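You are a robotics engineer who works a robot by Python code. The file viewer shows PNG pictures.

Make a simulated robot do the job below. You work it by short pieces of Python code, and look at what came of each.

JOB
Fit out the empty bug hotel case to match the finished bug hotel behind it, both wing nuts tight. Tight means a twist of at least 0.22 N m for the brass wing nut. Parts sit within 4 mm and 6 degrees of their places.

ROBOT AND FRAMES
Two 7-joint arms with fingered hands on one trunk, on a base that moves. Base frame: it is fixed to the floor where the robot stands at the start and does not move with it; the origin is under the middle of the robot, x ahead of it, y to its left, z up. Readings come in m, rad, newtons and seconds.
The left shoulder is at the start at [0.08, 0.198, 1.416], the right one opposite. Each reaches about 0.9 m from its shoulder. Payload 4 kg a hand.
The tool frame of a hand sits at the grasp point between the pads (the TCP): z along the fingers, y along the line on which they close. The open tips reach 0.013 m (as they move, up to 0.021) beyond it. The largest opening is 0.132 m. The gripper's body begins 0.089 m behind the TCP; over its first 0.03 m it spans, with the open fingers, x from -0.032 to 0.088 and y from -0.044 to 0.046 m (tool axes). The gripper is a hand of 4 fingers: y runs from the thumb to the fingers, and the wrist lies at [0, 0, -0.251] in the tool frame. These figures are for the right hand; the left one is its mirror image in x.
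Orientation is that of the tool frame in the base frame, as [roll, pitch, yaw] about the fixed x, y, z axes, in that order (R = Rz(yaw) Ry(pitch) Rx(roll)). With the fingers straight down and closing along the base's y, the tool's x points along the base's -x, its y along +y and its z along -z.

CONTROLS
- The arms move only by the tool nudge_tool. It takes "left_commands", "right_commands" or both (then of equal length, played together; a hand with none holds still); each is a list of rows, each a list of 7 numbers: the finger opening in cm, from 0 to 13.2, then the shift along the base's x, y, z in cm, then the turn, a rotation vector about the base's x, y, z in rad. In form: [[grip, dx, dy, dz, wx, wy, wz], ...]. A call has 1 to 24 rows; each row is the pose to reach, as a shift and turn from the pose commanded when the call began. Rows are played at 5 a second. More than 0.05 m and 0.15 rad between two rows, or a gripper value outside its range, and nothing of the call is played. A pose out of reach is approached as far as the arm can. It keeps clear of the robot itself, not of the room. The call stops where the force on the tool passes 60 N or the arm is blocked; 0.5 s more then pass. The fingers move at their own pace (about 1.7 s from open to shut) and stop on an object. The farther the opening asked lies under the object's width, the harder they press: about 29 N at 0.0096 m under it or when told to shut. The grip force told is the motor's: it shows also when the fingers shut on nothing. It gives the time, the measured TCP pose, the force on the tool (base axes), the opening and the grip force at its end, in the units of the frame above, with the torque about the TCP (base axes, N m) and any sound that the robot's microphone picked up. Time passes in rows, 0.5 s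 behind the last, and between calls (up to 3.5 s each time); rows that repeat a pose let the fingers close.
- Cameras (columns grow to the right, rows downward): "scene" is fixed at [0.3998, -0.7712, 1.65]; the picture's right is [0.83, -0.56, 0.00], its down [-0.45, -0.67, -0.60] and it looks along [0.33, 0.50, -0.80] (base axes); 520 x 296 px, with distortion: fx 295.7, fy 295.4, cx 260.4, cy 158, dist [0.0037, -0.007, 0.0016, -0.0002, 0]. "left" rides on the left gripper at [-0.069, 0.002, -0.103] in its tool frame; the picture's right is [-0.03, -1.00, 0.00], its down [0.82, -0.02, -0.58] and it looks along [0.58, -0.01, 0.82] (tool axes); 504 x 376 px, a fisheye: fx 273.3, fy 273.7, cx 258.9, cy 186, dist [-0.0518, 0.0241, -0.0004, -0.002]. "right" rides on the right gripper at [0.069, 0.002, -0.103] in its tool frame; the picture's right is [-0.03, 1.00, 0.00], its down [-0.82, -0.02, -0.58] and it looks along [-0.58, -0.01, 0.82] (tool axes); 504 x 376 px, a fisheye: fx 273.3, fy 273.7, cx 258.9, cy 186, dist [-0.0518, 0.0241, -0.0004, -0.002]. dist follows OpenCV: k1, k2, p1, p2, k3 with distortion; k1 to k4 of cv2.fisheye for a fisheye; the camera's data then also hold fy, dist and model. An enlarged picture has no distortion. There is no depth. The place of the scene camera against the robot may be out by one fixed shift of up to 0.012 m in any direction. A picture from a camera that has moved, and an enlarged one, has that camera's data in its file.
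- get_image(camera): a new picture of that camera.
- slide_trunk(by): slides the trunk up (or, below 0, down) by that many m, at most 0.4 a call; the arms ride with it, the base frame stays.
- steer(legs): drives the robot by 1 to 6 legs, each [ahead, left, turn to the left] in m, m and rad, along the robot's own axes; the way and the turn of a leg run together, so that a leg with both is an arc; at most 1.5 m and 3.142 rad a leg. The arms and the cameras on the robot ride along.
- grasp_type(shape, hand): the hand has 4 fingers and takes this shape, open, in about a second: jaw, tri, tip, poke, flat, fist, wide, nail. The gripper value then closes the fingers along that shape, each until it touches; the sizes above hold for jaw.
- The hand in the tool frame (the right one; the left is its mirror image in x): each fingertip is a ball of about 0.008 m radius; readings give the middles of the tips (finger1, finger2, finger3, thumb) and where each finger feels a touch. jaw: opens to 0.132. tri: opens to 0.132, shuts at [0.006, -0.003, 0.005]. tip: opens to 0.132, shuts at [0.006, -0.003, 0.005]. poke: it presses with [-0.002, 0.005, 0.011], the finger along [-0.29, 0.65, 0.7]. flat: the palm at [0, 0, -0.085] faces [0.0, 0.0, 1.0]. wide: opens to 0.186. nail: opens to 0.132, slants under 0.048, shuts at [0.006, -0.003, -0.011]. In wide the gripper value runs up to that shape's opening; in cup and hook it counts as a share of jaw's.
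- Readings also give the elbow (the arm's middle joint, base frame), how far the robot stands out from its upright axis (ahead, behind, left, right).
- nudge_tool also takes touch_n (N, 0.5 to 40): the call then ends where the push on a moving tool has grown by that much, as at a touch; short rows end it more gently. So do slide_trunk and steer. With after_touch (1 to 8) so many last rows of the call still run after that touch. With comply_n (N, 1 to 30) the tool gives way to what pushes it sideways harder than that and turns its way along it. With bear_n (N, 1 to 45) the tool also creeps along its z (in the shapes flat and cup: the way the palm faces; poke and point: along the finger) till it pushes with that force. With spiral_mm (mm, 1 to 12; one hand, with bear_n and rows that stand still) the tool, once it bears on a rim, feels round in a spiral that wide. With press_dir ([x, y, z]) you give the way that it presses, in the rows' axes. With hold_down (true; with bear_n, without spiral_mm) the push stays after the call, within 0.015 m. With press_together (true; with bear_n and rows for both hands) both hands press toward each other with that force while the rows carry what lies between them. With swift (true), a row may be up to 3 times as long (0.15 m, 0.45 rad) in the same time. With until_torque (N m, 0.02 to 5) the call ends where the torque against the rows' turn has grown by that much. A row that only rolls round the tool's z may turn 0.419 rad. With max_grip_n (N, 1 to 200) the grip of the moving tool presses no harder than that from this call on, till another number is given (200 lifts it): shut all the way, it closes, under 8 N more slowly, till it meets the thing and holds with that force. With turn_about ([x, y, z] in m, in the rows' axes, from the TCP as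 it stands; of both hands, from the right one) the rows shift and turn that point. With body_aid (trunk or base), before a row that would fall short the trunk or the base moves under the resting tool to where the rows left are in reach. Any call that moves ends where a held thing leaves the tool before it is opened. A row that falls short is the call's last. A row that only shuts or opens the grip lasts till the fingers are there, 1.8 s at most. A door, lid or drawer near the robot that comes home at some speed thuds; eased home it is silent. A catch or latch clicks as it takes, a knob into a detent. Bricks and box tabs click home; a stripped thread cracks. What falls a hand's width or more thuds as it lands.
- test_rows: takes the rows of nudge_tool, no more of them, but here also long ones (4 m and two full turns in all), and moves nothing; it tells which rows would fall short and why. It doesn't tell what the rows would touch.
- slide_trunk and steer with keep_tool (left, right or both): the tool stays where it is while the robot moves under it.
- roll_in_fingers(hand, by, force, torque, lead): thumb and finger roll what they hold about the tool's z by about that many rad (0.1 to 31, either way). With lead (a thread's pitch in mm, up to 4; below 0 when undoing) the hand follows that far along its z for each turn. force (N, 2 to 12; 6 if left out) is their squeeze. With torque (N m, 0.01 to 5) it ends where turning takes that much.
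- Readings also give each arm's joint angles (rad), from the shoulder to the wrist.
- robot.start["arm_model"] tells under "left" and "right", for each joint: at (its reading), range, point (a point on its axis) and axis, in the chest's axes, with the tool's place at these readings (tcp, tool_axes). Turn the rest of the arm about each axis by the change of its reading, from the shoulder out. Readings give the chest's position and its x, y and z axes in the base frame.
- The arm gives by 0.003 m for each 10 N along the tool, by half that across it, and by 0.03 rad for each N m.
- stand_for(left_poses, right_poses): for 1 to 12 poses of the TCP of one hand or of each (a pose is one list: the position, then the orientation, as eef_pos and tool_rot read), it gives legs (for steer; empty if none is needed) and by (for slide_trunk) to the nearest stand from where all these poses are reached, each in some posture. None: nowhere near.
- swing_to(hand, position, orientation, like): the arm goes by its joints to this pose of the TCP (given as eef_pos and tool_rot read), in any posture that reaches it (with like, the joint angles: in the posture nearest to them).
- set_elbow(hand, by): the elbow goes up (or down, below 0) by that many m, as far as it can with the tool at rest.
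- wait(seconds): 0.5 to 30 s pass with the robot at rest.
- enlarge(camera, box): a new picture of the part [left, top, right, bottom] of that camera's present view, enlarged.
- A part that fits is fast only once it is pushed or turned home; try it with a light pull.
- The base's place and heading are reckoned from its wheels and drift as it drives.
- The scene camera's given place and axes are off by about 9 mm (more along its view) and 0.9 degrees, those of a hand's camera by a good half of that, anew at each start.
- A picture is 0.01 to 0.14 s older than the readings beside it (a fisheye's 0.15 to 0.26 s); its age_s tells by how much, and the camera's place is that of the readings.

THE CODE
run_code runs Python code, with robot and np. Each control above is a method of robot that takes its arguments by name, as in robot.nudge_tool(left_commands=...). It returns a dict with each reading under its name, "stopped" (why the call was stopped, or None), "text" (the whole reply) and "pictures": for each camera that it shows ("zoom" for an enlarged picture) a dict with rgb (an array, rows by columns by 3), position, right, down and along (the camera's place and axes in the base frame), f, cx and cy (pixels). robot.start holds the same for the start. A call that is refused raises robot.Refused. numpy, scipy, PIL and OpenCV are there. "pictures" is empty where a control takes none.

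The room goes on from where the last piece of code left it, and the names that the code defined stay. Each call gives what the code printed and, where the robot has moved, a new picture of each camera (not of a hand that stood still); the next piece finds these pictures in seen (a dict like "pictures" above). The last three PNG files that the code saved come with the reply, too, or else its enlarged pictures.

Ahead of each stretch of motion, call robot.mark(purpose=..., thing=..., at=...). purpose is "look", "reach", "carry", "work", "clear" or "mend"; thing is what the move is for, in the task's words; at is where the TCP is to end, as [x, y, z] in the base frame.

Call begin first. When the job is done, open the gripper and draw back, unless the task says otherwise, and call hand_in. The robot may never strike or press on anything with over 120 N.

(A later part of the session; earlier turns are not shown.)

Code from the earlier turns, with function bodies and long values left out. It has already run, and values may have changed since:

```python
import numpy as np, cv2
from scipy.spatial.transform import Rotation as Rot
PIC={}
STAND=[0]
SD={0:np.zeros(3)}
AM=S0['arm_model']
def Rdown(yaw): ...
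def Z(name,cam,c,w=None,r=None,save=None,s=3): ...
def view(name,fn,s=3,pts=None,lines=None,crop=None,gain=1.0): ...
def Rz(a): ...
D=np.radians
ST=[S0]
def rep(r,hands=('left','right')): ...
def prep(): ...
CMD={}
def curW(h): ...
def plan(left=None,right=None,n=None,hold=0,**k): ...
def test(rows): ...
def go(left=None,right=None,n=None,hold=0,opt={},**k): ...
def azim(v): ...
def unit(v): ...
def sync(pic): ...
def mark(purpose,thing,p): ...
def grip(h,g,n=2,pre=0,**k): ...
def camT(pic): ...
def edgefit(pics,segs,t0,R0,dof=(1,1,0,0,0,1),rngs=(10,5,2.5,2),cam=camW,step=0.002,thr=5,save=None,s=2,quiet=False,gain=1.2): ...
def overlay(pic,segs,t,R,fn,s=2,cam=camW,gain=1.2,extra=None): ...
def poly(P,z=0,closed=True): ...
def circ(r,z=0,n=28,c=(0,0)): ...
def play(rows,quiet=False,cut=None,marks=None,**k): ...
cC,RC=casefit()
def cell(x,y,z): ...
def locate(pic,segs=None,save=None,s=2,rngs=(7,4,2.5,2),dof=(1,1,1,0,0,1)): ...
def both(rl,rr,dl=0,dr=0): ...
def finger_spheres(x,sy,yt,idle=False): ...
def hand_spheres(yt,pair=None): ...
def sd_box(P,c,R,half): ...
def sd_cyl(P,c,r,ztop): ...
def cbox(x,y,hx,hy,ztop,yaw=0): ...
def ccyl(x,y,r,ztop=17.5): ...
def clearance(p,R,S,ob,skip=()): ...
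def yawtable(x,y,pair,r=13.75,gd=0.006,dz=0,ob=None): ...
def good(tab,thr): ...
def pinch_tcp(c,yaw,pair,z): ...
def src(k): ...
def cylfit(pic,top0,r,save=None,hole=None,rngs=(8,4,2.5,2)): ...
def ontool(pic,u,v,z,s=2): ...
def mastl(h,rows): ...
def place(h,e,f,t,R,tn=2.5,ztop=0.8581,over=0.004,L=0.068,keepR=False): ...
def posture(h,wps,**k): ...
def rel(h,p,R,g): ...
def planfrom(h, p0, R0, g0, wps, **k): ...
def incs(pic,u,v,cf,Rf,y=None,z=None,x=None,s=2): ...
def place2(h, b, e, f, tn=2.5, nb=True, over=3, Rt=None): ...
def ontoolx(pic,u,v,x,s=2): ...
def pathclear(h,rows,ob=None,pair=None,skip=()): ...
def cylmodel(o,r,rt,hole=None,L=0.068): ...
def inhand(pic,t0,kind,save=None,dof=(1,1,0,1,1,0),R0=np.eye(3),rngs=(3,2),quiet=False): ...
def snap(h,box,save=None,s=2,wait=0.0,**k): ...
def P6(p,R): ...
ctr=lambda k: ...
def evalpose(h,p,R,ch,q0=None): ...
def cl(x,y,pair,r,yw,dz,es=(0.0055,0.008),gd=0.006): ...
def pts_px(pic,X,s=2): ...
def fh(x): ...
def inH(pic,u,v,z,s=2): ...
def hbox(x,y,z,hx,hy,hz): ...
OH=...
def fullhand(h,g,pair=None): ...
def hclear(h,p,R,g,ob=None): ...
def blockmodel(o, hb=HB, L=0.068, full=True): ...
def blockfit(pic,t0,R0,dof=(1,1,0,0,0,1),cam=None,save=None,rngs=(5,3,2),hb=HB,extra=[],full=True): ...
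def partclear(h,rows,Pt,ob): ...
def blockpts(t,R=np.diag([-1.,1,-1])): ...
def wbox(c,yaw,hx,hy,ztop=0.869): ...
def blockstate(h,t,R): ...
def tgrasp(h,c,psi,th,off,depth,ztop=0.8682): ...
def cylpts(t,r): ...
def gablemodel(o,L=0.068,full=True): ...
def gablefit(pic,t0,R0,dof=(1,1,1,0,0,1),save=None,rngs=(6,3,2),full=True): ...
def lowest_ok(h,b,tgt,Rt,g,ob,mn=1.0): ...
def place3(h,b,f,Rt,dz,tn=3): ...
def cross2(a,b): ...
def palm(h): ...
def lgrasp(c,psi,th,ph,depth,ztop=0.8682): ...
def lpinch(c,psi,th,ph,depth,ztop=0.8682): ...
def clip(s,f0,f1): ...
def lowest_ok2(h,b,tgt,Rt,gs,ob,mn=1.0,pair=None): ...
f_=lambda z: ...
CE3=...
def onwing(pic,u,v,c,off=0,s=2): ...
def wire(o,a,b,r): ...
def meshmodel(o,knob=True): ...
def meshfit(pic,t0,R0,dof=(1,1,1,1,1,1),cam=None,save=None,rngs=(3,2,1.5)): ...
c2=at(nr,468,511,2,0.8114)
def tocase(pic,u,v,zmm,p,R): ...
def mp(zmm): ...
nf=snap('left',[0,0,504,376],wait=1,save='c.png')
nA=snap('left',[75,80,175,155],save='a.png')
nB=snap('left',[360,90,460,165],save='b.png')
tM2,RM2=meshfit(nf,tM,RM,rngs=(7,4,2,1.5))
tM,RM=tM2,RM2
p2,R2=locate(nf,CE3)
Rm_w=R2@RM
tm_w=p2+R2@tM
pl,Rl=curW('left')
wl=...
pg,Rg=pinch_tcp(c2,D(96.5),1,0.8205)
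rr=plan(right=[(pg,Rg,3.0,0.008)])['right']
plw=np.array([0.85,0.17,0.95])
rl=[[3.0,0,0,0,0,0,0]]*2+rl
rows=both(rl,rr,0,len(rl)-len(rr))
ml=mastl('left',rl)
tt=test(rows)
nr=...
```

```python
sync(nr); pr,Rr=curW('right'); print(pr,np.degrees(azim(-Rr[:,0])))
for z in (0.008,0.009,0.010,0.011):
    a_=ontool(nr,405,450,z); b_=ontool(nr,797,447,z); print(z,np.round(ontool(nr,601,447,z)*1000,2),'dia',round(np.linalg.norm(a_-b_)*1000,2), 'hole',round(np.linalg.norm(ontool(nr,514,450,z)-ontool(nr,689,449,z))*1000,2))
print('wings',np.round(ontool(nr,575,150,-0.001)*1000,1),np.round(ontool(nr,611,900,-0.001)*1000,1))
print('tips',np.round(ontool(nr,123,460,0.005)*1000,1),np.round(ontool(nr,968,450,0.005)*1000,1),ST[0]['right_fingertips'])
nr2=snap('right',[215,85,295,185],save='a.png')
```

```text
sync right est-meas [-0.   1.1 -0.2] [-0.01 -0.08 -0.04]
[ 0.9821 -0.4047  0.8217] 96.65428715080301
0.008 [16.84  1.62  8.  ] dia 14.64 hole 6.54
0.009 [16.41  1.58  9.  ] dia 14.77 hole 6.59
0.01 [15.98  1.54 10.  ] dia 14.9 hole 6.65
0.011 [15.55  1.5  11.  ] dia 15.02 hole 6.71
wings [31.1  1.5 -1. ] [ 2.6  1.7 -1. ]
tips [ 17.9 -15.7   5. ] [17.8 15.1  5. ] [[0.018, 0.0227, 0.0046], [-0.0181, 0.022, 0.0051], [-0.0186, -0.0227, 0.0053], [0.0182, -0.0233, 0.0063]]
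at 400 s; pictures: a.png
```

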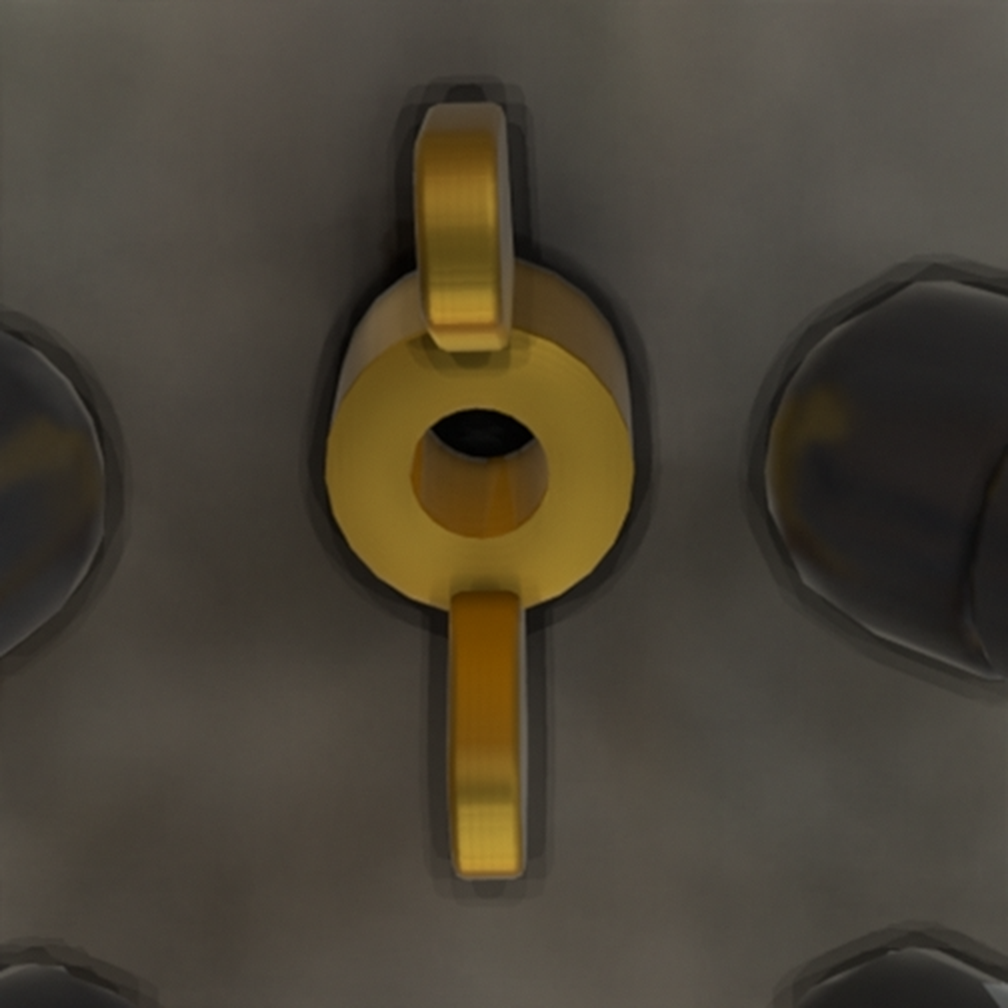

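```python
c2=pr+Rr@ontool(nr,601,447,0.0103); print(c2)
pg,Rg=pinch_tcp(c2,D(96.6),1,0.8125); pg=pg+Rg@[0,0.0003,0]
mark('reach','wing nut',pg)
rows=[rel('right',pg+[0,0,dz],Rg,3.0) for dz in (0.006,0.004,0.0025,0.001,0.0,-0.001)]
r=play({'right':rows},touch_n=2.5)
nr=snap('right',[205,85,295,185],save='a.png',wait=1); print(r['right_fingertips'],r.get('right_touch'))
```

```text
[ 0.9825 -0.4206  0.8114]
right meas-cmd mm [0.1 0.6 1.9] deg [ 0.04  0.15 -0.08]
t 401.6 stopped: stopped in row 6 (right hand): the force on the tool changed by as much as was asked; the commanded pose now lies on the row's line, as far along as the tool got
right [ 0.987  -0.4011  0.8134] rpy [179.9   0.1 -83.1] F [-0.2, 0.2, -0.9] T [-0.02, -0.01, -0.04] w 0.0313 gf 0.0 q [ 0.01  0.08  0.25  1.2   2.56  1.86 -0.72]
["right joints allow a turn about the tool's z of: [3.665, -2.269]", 'stops so far: 1', "stopped in row 6 (right hand): the force on the tool changed by as much as was asked; the commanded pose now lies on the row's line, as far along as the tool got"]
[[0.018, 0.0227, 0.0046], [-0.0181, 0.022, 0.0051], [-0.0186, -0.0227, 0.0053], [0.018, -0.0247, 0.0055]] None
at 402 s; pictures: scene, right, a.png
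```

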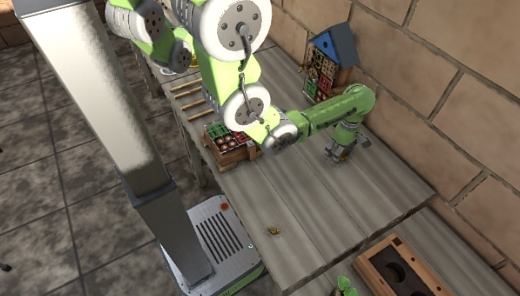

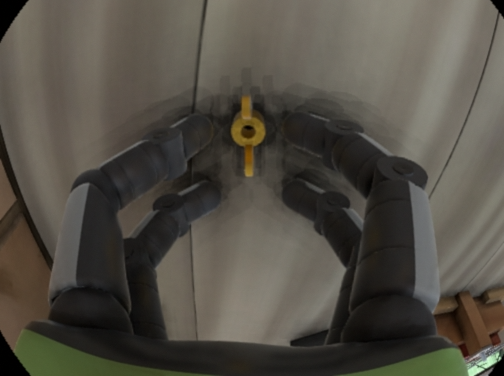

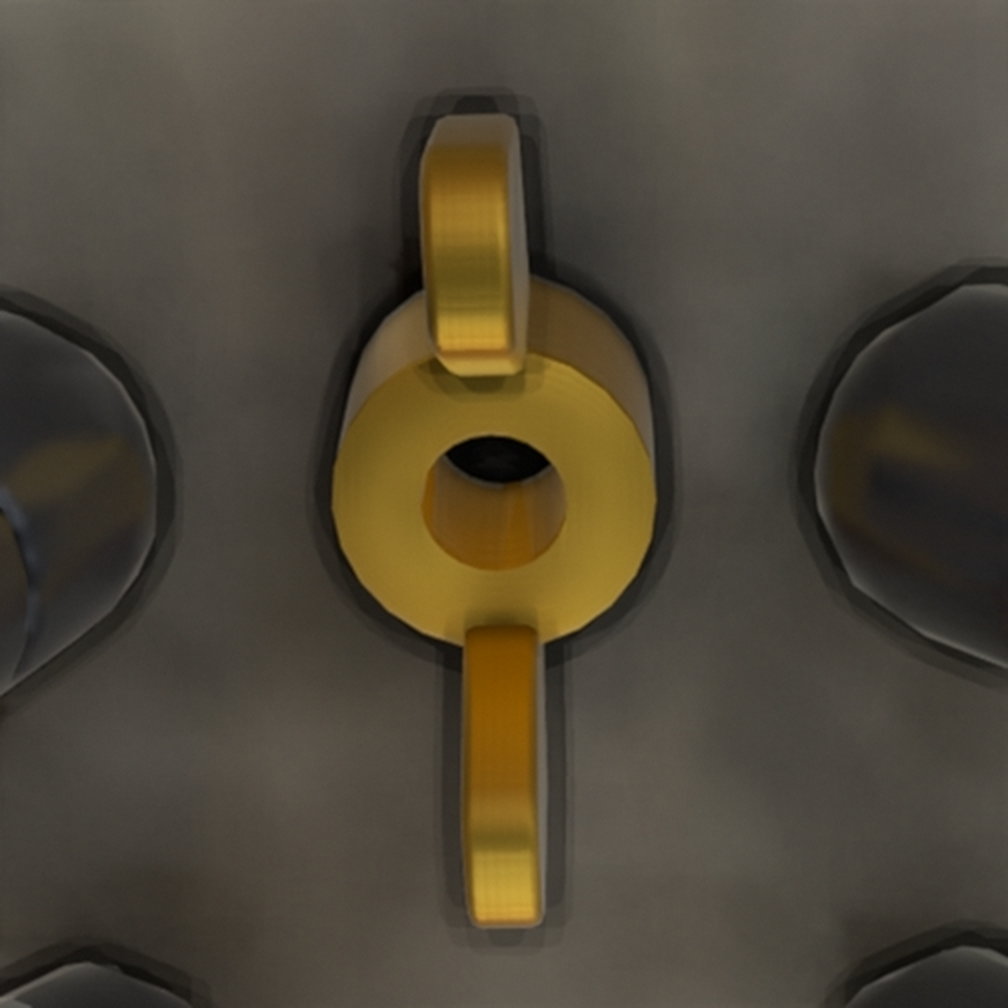

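```python
for z in (0.001,0.002,0.003):
    print(z,np.round(ontool(nr,494,500,z)*1000,2),round(np.linalg.norm(ontool(nr,332,503,z)-ontool(nr,657,497,z))*1000,2))
hb=ontool(nr,494,500,0.002)
if abs(hb[0]-0.018)<0.0012:
    r=grip('right',0.0,n=2,max_grip_n=14)
    nr=snap('right',[205,85,295,185],save='a.png',wait=1)
```

```text
0.001 [18.64  0.1   1.  ] 14.68
0.002 [18.2   0.04  2.  ] 14.81
0.003 [17.76 -0.01  3.  ] 14.95
t 403.3 stopped: None
right [ 0.9869 -0.401   0.8138] rpy [179.9   0.2 -83.1] F [0.2, -0.2, 0.8] T [0.01, 0.0, -0.03] w 0.0065 gf 14.2 q [ 0.01  0.08  0.26  1.2   2.56  1.86 -0.72]
["right joints allow a turn about the tool's z of: [3.665, -2.269]", 'stops so far: 1']
tips [[0.0172, 0.0156, 0.0057], [-0.018, 0.0057, 0.0062], [-0.0175, -0.0063, 0.0064], [0.0184, -0.0138, 0.0043]] touch [[0.0169, 0.0095, 0.0052], None, None, [0.0166, -0.0066, 0.0052]]
at 403 s; pictures: scene, right, a.png
```

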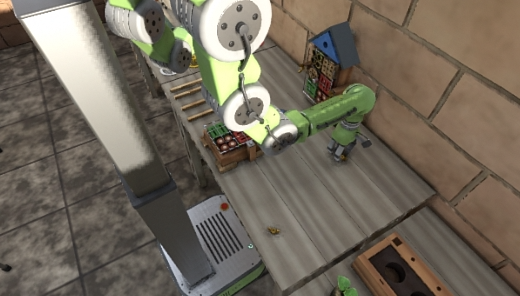

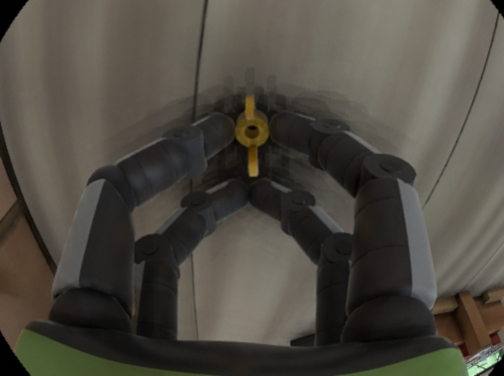

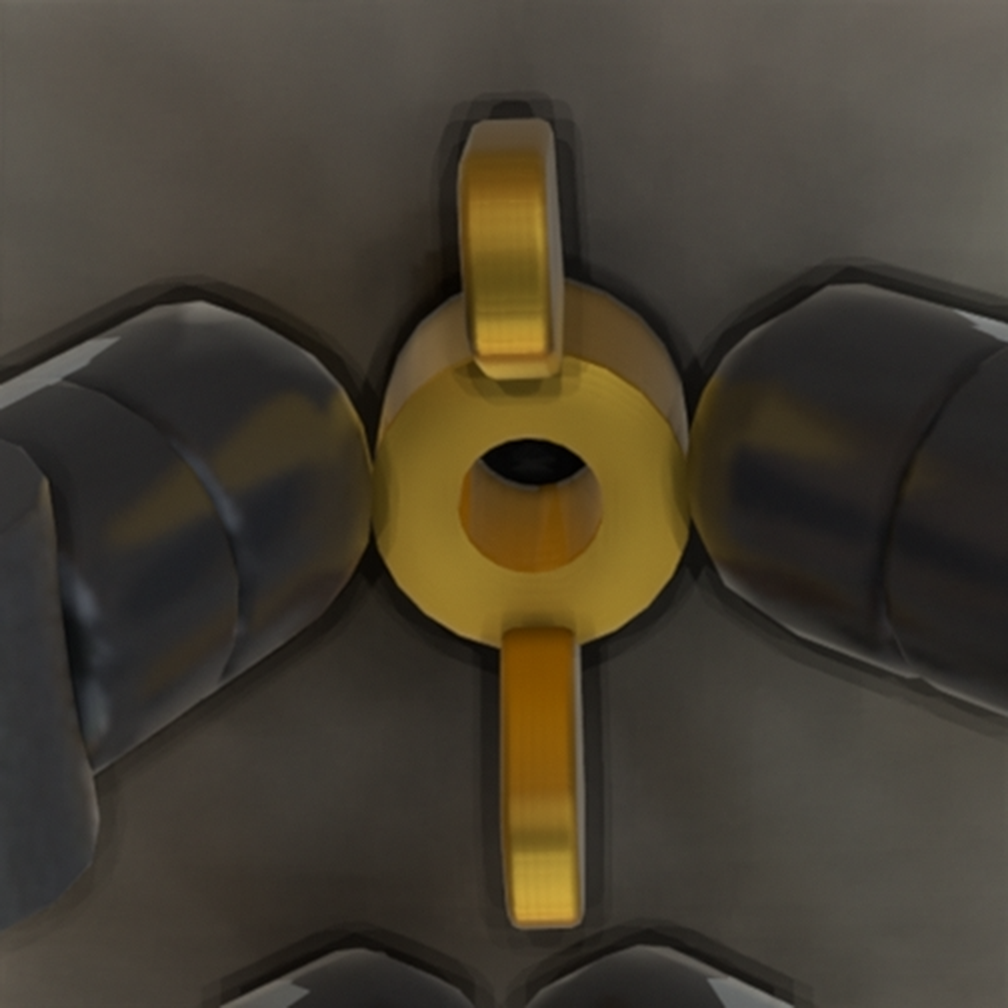

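```python
tN=ontool(nr,531,503,0.0022); print(tN)
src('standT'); print(SD,STAND); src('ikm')
sL=cell(0,85.6,0.90); sR=cell(0,-85.6,0.90)
print(AM['right']['range'])
for bx in(0.18,0.24,0.30):
  for by in(-0.2,-0.12,-0.05):
    ch=np.array([bx,by,1.425]); out=[]
    for P,ys in((sL,(240,120,0)),(sR,(240,120,0)),(np.array([0.622,-0.5085,0.815]),(120,))):
        for y in ys: out.append(evalpose('right',P,Rdown(D(y)),ch))
    print(bx,by,out)
```

```text
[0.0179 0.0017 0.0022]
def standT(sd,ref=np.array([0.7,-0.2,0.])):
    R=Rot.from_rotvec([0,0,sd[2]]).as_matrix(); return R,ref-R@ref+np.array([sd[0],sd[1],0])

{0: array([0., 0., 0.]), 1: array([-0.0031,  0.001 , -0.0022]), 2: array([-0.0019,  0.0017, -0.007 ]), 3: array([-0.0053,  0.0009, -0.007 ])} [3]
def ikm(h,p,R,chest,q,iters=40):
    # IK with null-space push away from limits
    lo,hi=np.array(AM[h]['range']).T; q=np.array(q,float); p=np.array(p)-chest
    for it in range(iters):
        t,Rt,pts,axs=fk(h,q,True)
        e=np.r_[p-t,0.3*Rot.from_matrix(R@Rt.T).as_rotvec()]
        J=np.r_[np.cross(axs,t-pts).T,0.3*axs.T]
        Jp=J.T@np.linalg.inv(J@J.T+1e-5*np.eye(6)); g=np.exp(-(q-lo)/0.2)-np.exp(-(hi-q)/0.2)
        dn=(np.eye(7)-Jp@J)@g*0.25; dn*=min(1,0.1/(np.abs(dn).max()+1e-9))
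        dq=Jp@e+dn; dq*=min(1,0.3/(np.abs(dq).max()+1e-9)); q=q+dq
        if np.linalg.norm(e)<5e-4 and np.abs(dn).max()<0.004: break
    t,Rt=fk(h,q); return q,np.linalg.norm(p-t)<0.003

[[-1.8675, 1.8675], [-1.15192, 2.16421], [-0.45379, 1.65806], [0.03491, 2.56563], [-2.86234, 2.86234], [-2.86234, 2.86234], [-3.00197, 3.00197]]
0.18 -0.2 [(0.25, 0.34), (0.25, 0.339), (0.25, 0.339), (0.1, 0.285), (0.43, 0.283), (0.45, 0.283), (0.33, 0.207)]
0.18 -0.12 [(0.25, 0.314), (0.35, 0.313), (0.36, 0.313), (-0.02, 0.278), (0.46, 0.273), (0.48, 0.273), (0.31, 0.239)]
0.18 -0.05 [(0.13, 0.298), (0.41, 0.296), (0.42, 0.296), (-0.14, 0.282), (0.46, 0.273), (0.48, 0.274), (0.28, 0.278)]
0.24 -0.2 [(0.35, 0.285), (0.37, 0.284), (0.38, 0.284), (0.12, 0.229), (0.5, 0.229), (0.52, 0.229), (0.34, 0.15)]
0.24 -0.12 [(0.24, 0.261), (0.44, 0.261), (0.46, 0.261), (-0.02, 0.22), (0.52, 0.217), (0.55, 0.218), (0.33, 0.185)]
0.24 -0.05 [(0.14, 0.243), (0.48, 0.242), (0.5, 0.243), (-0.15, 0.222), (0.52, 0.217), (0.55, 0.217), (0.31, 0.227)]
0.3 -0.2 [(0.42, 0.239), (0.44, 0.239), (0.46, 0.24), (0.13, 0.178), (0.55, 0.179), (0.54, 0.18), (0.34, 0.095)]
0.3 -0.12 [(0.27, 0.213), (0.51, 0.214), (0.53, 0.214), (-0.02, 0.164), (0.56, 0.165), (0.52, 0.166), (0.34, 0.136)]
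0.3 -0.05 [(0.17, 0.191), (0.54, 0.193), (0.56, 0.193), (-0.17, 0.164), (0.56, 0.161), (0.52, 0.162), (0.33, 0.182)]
at 403 s; pictures: none, as the robot has not moved
```

```python
pr,Rr=curW('right'); print(pr)
mark('carry','wing nut',pr+[-0.25,0,0.07])
r=go(right=[(pr+[0,0,0.015],Rr,0.0,0.008),(pr+[0,0,0.075],Rr,0.0,0.03)],smooth=0.5)
nr=snap('right',[205,85,295,185],save='a.png',wait=1)
print(r['right_fingertips'],r.get('right_touch'))
ok=r.get('right_touch') and r['right_touch'][0] is not None and r['right_touch'][3] is not None
if ok:
    r=robot.steer(legs=[[-0.25,0,0]]); CMD.clear(); rep(r); print(r['robot x, y, heading'],r['chest position'])
    nr=snap('right',[205,85,295,185],save='b.png',wait=1.5)
```

```text
[ 0.9802 -0.4021  0.8138]
right meas-cmd mm [ 2.8 -0.7  0.2] deg [-0.11 -0.01 -0.  ]
t 405.0 stopped: None
right [ 0.9897 -0.4017  0.889 ] rpy [179.9   0.1 -83.1] F [-0.2, 0.5, 0.4] T [0.02, -0.01, 0.01] w 0.0021 gf 9.9 q [ 0.01 -0.01  0.43  1.33  2.38  2.17 -0.89]
["right joints allow a turn about the tool's z of: [3.84, -2.094]", 'stops so far: 1']
[[0.0184, 0.008, 0.0034], [-0.0189, 0.0043, 0.005], [-0.0181, -0.0056, 0.0044], [0.0183, -0.0068, 0.0034]] [[0.0185, 0.0027, 0.0028], None, None, [0.0182, -0.0003, 0.0035]]
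t 407.4 stopped: None
left [0.5977 0.1703 0.9476] rpy [179.5   0.2 -69.4] F [-0.4, 0.3, -0.2] T [-0.01, 0.0, 0.01] w 0.0694 gf 0.0 q [ 0.57 -0.36  0.66  1.64  2.12  2.54 -1.23]
right [ 0.7334 -0.4021  0.8892] rpy [180.    0.1 -83.2] F [-0.4, 0.7, -0.6] T [-0.05, -0.01, 0.0] w 0.0018 gf 9.7 q [ 0.01 -0.01  0.43  1.33  2.38  2.17 -0.89]
['stops so far: 1']
[0.2457, -0.2033, 0.006] [0.2472, -0.2017, 1.4302]
at 407 s; pictures: scene, right, left, a.png, b.png
```

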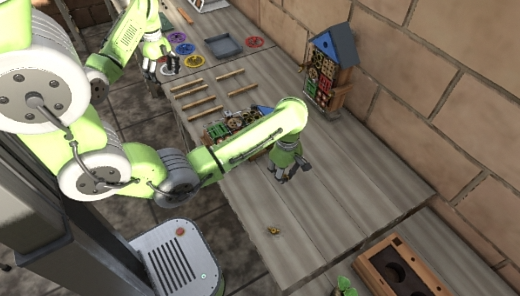

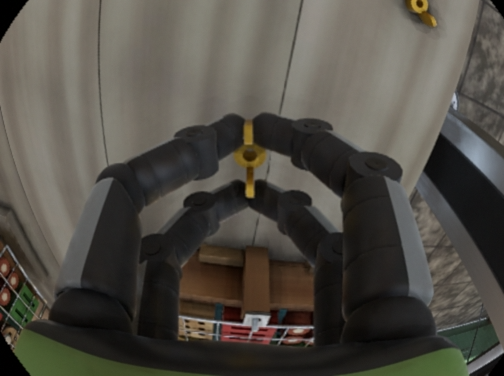

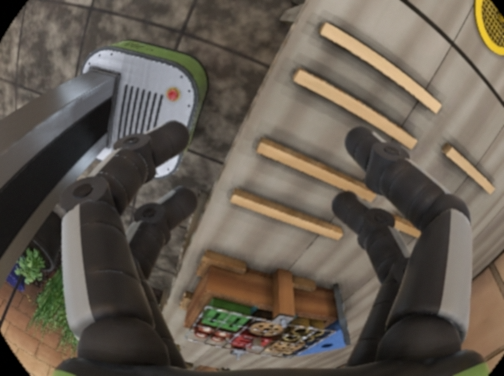

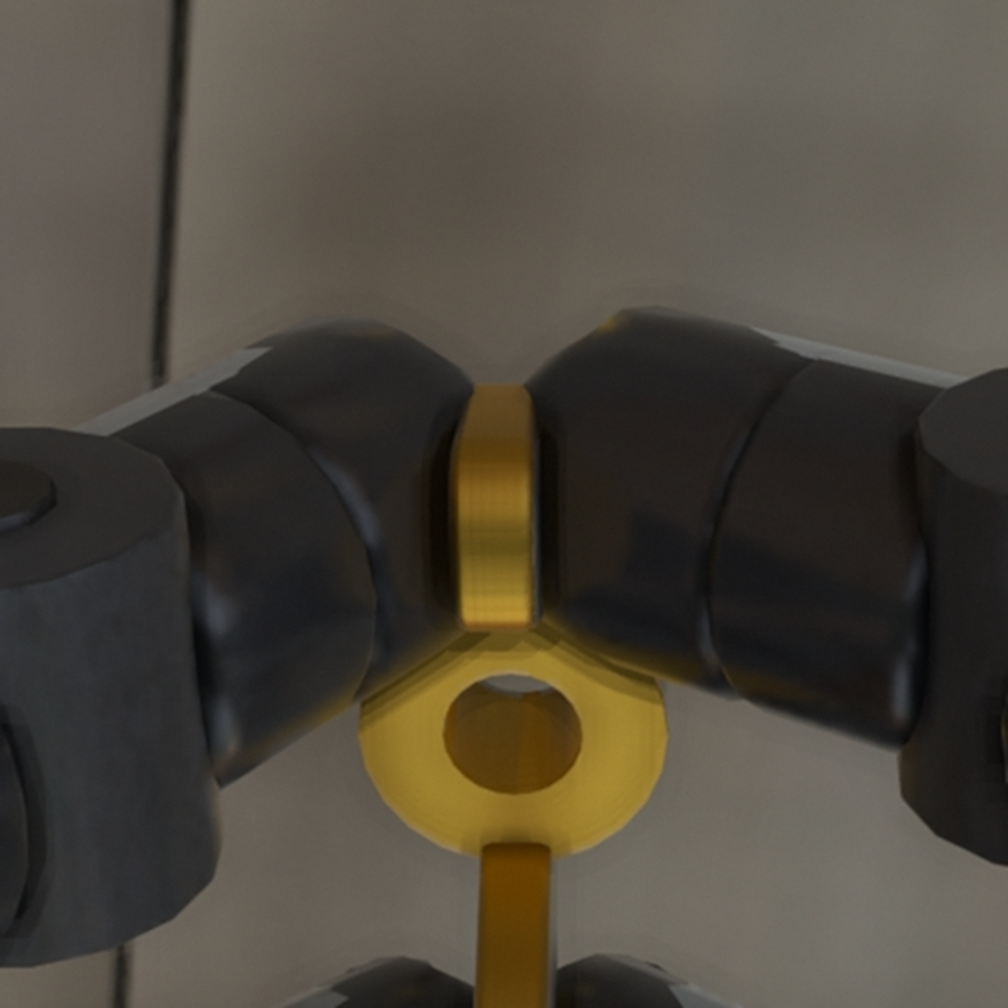

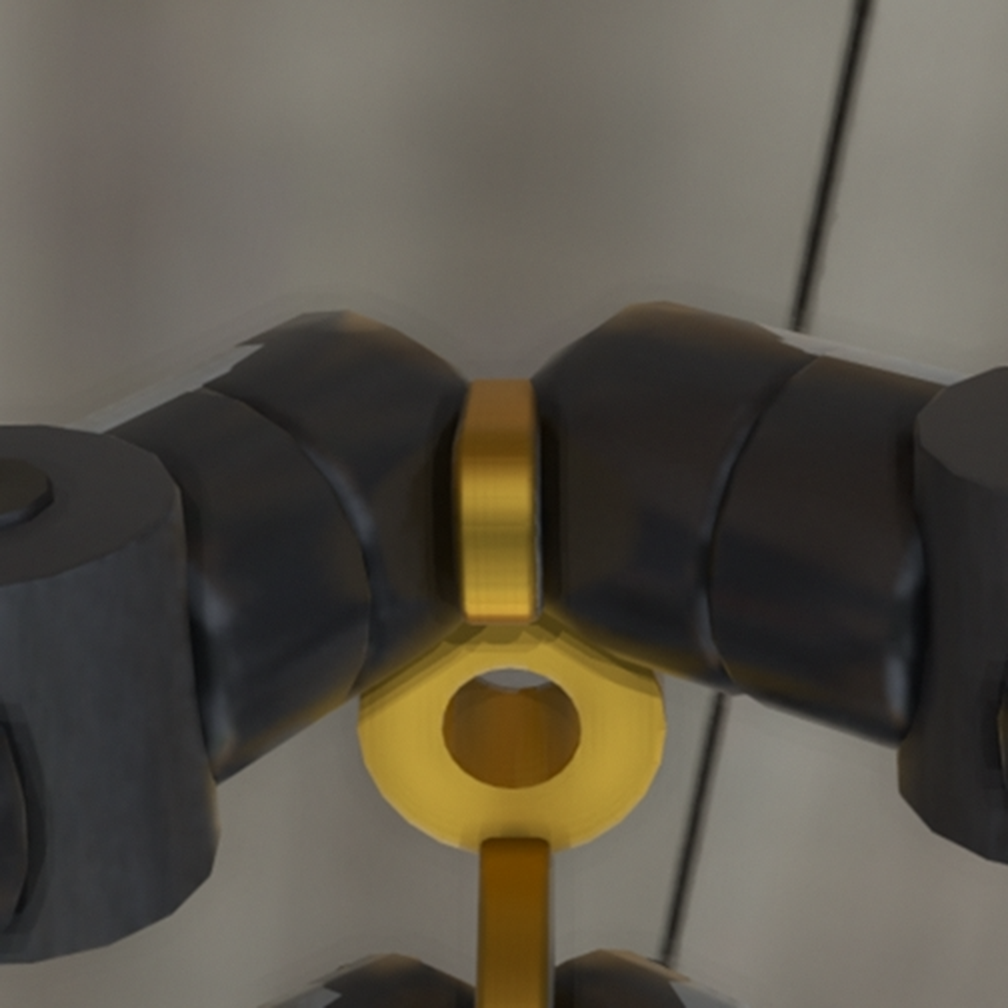

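```python
print(ST[0]['right_fingertips'],ST[0]['right_touch'])
nr3=snap('right',[205,110,295,205],save='a.png')
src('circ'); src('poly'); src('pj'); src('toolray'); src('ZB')
nl=snap('left',[0,0,504,376],save='b.png')
Z('s1','scene',(283,172),40,r=ST[0]); prep(); view('s1','c.png',2)
```

```text
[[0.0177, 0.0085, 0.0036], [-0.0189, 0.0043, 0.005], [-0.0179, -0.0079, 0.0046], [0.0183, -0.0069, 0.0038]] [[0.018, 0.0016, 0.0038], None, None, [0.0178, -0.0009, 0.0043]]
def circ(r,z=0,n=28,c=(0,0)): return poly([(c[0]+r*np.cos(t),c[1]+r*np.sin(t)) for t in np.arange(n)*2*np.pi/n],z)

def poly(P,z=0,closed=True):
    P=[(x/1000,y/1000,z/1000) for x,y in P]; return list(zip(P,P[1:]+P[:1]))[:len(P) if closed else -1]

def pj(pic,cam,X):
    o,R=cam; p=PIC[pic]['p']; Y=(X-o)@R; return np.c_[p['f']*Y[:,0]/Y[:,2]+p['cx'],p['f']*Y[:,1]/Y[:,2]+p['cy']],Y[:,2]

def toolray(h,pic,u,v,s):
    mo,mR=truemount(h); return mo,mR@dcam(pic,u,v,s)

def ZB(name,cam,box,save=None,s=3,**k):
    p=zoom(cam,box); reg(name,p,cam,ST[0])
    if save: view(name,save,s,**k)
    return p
at 407 s; pictures: a.png, b.png, c.png
```

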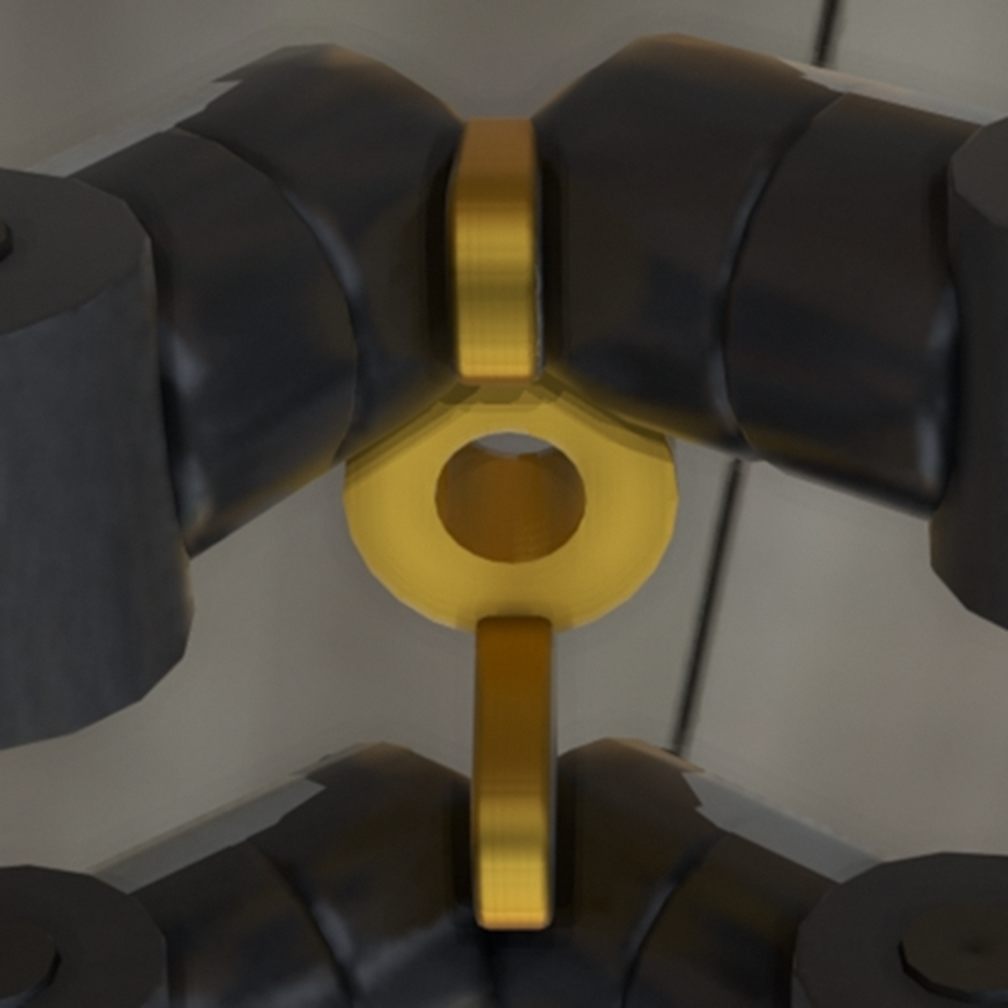

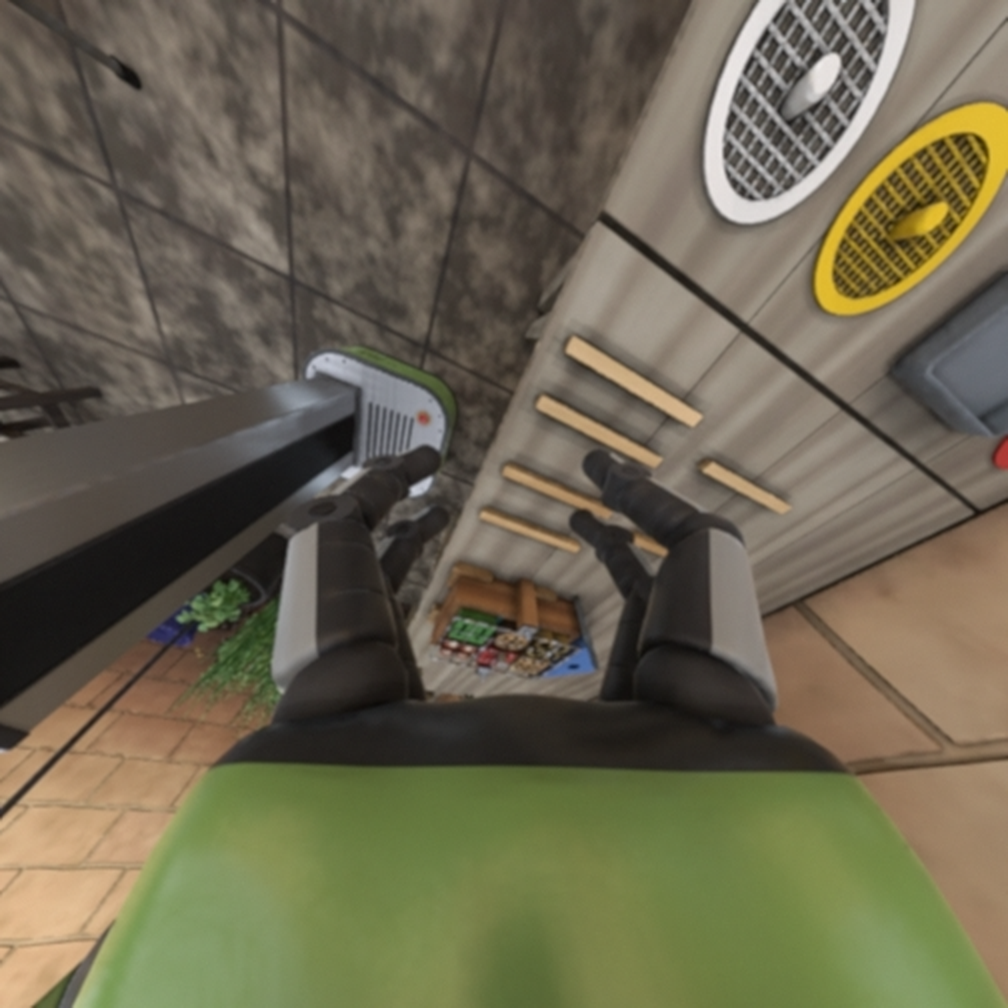

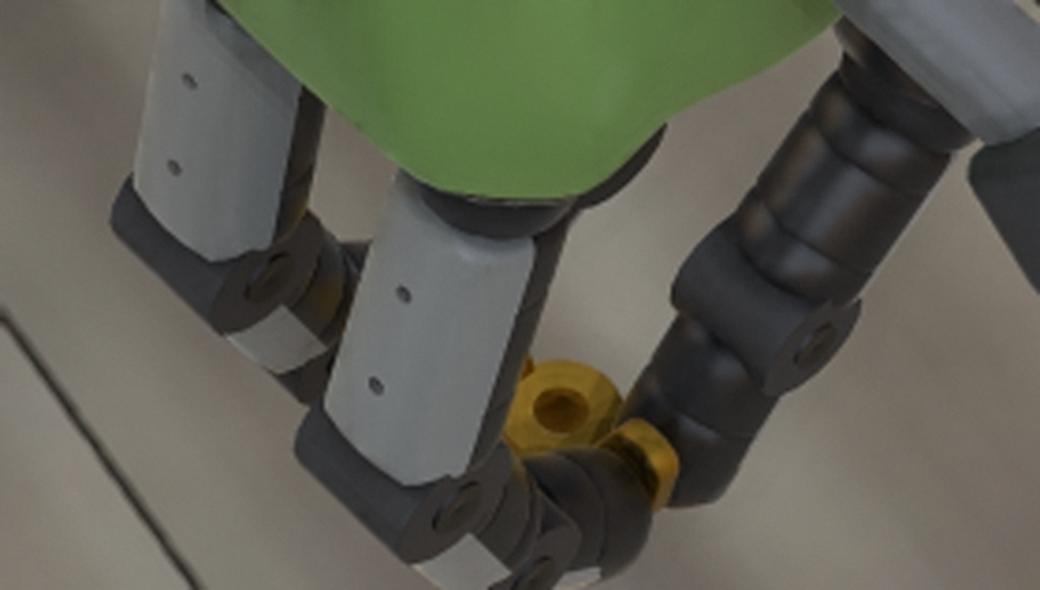

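```python
print([k for k in PIC if k[0]=='r'][-8:], nr, nr3)
ntab=[k for k in PIC if k[0]=='r'][-4]; print(ntab)
def nutmodel(rh=7.5,ri=3.35,H=9,bottom=True):
    sg=circ(rh,0,24)+circ(ri,0,24)
    return sg
# on-table picture: level nut, bench at tool z = 0.8138-0.8005
for H in (8,9,10,11):
    zt=0.0133-H/1000; c=ontool(ntab,531,503,zt)
    print(H,'c',np.round(c*1000,2),'D',round(np.linalg.norm(ontool(ntab,372,505,zt)-ontool(ntab,690,500,zt))*1000,2),
      'hole top',np.round((ontool(ntab,530,438,zt)-c)[0]*1000,2),np.round((ontool(ntab,531,572,zt)-c)[0]*1000,2),'w',round(np.linalg.norm(ontool(ntab,459,507,zt)-ontool(ntab,602,503,zt))*1000,2),
      'hole bottom far',np.round((ontool(ntab,531,486,0.0133)-c)[0]*1000,2),'hub bottom near',np.round((ontool(ntab,575,279,0.0133)-c)[:2]*1000,2),'wing root',np.round((ontool(ntab,540,629,zt)-c)[0]*1000,2))
```

```text
['r149', 'r150', 'r152', 'r153', 'r154', 'r155', 'r156', 'r157'] r156 r157
r154
8 c [16.55  1.57  5.3 ] D 14.94 hole top 3.23 -3.54 w 6.72 hole bottom far -2.65 hub bottom near [7.87 2.17] wing root -6.56
9 c [17.    1.61  4.3 ] D 14.8 hole top 3.2 -3.5 w 6.66 hole bottom far -3.09 hub bottom near [7.42 2.13] wing root -6.5
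10 c [17.44  1.65  3.3 ] D 14.67 hole top 3.17 -3.47 w 6.61 hole bottom far -3.54 hub bottom near [6.98 2.09] wing root -6.44
11 c [17.89  1.69  2.3 ] D 14.54 hole top 3.14 -3.44 w 6.55 hole bottom far -3.98 hub bottom near [6.53 2.05] wing root -6.38
at 407 s; pictures: none, as the robot has not moved
```

```python
HN=9.6; RI=3.31; RH=7.36
def nutsegs(t0,R0,o):
    # nut frame: z up, origin at the hub's top centre
    v=R0.T@(o-t0); a0=np.arctan2(v[1],v[0])
    arc=lambda r,z,a,b,n=8: poly([(r*np.cos(a0+x),r*np.sin(a0+x)) for x in np.linspace(a,b,n)],z,closed=False)
    return circ(RI,0,24)+arc(RH,0,D(75),D(160))+arc(RH,0,D(-160),D(-75))+arc(RI,-HN,D(155),D(205))
def nutfit(pic,t0,R0,dof=(1,1,1,1,1,0),save=None,rngs=(6,4,2.5,2)):
    return edgefit(pic,nutsegs(t0,R0,camT(pic)[0]),t0,R0,dof=dof,rngs=rngs,cam=camT,save=save,step=0.0003)
RN0=np.diag([1.,-1,-1])
t_,R_=nutfit(ntab,np.array([0.01726,0.0016,0.0037]),RN0,save='a.png'); print(t_*1000,np.degrees(Rot.from_matrix(R_@RN0.T).as_rotvec()))
for z in(0.004,0.005,0.006): print(z,ontool(nr3,510,497,z)*1000,np.linalg.norm(ontool(nr3,343,499,z)-ontool(nr3,678,497,z))*1000)
tN,RN=nutfit(nr3,ontool(nr3,510,497,0.0055),RN0,save='b.png'); print(tN*1000,np.degrees(Rot.from_matrix(RN@RN0.T).as_rotvec()))
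```

```text
fit ['r154'] shift mm [ 0.72  0.07 -1.98] deg [0.04 0.72 0.  ] inl 114 / 117 / 125 rms 0.28
[17.9757  1.6739  1.7232] [0.0401 0.7202 0.    ]
0.004 [5.2987 0.2634 4.    ] 15.15270918790859
0.005 [4.747  0.2113 5.    ] 15.289215253273664
0.006 [4.1954 0.1592 6.    ] 15.425721318638738
fit ['r157'] shift mm [ 2.62  0.25 -4.88] deg [-0.1   2.03  0.  ] inl 124 / 125 / 125 rms 0.27
[7.0899 0.4342 0.6245] [-0.1037  2.0312  0.    ]
at 407 s; pictures: a.png, b.png
```

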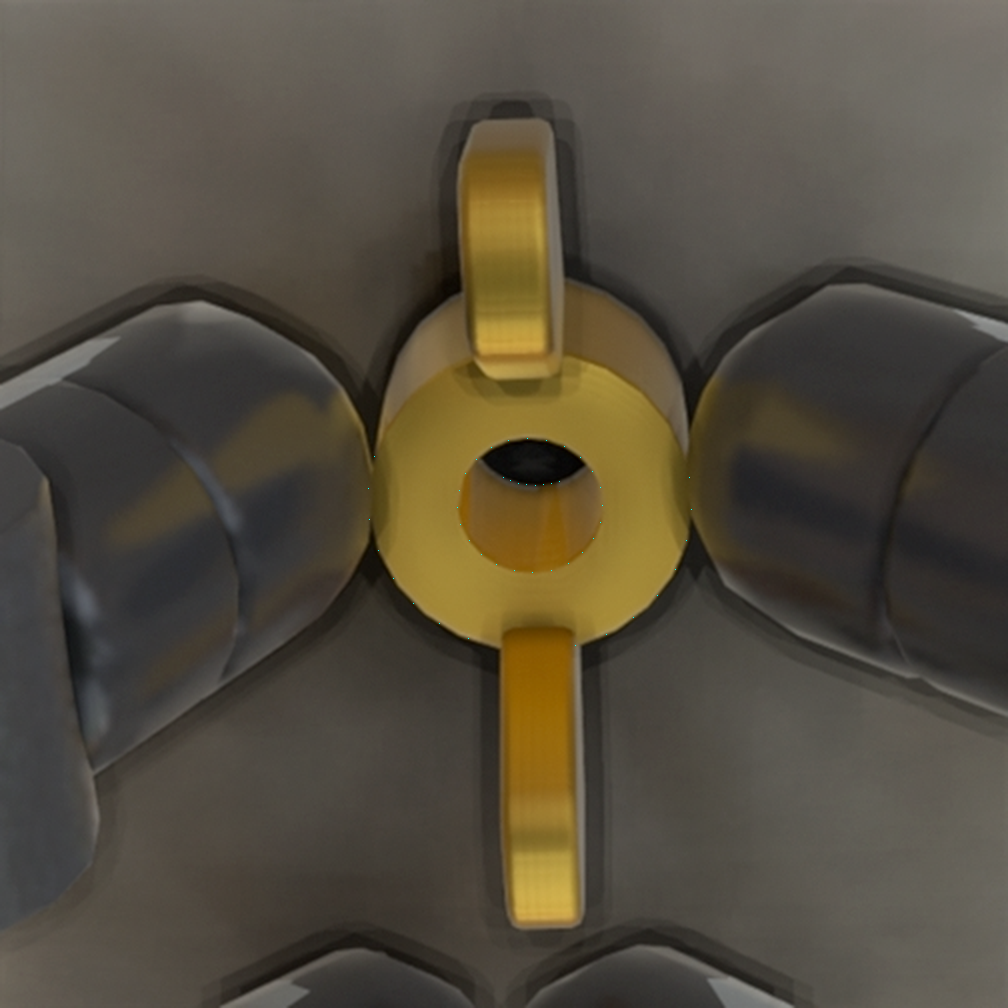

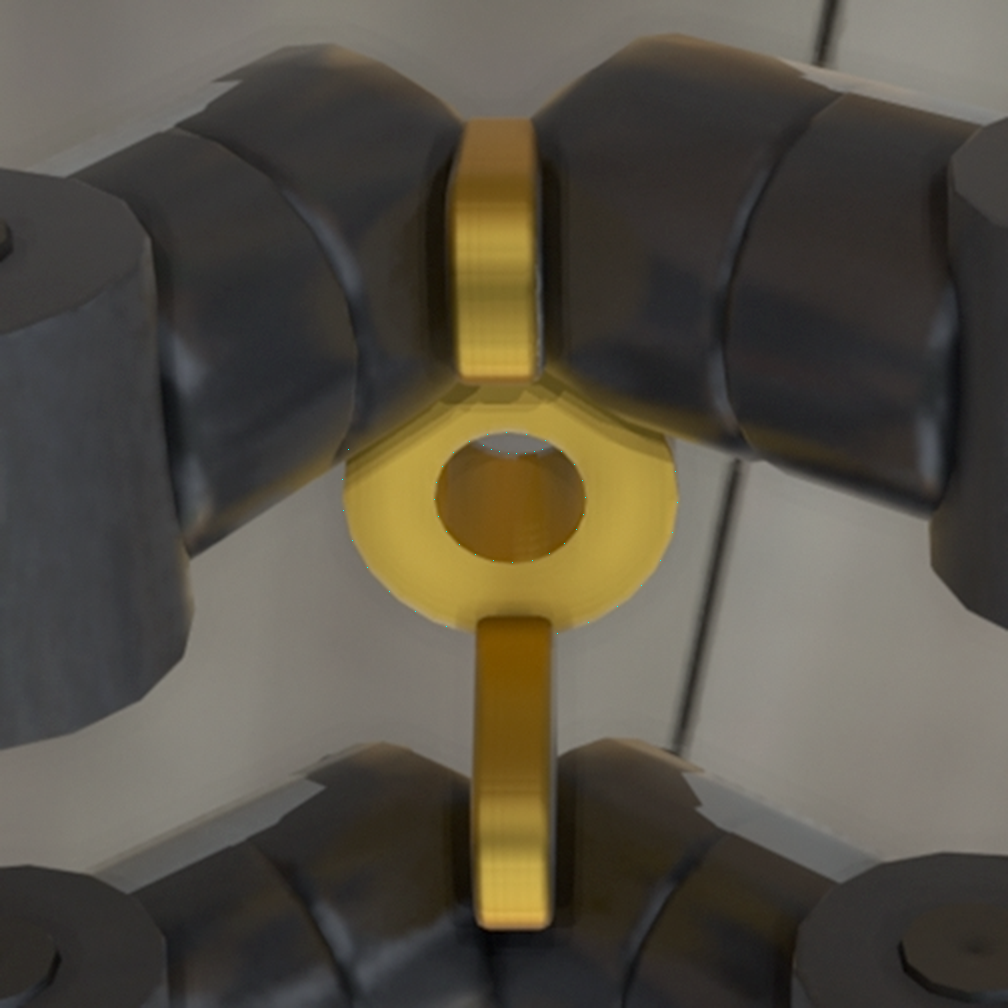

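```python
RI,RH,HN=3.37,7.5,9.75
tN,RN=nutfit(nr3,np.array([0.0059,0.0004,0.0026]),RN0); print(tN*1000,np.degrees(Rot.from_matrix(RN@RN0.T).as_rotvec()))
SD[4]=SD[3].copy(); STAND[0]=4; CMD.clear()
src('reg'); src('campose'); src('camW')
nl=snap('left',[170,235,360,376],save='a.png')
nr=snap('right',[170,230,340,376],save='b.png')
overlay(nl,CE3,cC,RC,'a.png'); overlay(nr,CE3,cC,RC,'b.png')
```

```text
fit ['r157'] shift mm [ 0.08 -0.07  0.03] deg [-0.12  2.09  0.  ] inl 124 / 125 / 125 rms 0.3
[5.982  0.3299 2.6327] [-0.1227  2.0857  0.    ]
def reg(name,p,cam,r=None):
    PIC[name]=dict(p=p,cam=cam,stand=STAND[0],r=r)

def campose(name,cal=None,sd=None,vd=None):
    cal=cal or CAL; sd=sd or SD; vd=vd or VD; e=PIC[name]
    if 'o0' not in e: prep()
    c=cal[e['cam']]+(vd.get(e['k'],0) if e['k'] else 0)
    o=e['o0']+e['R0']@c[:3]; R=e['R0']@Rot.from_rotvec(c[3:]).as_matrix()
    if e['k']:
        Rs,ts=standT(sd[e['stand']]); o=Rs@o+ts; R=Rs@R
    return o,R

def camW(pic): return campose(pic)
at 407 s; pictures: a.png, b.png
```

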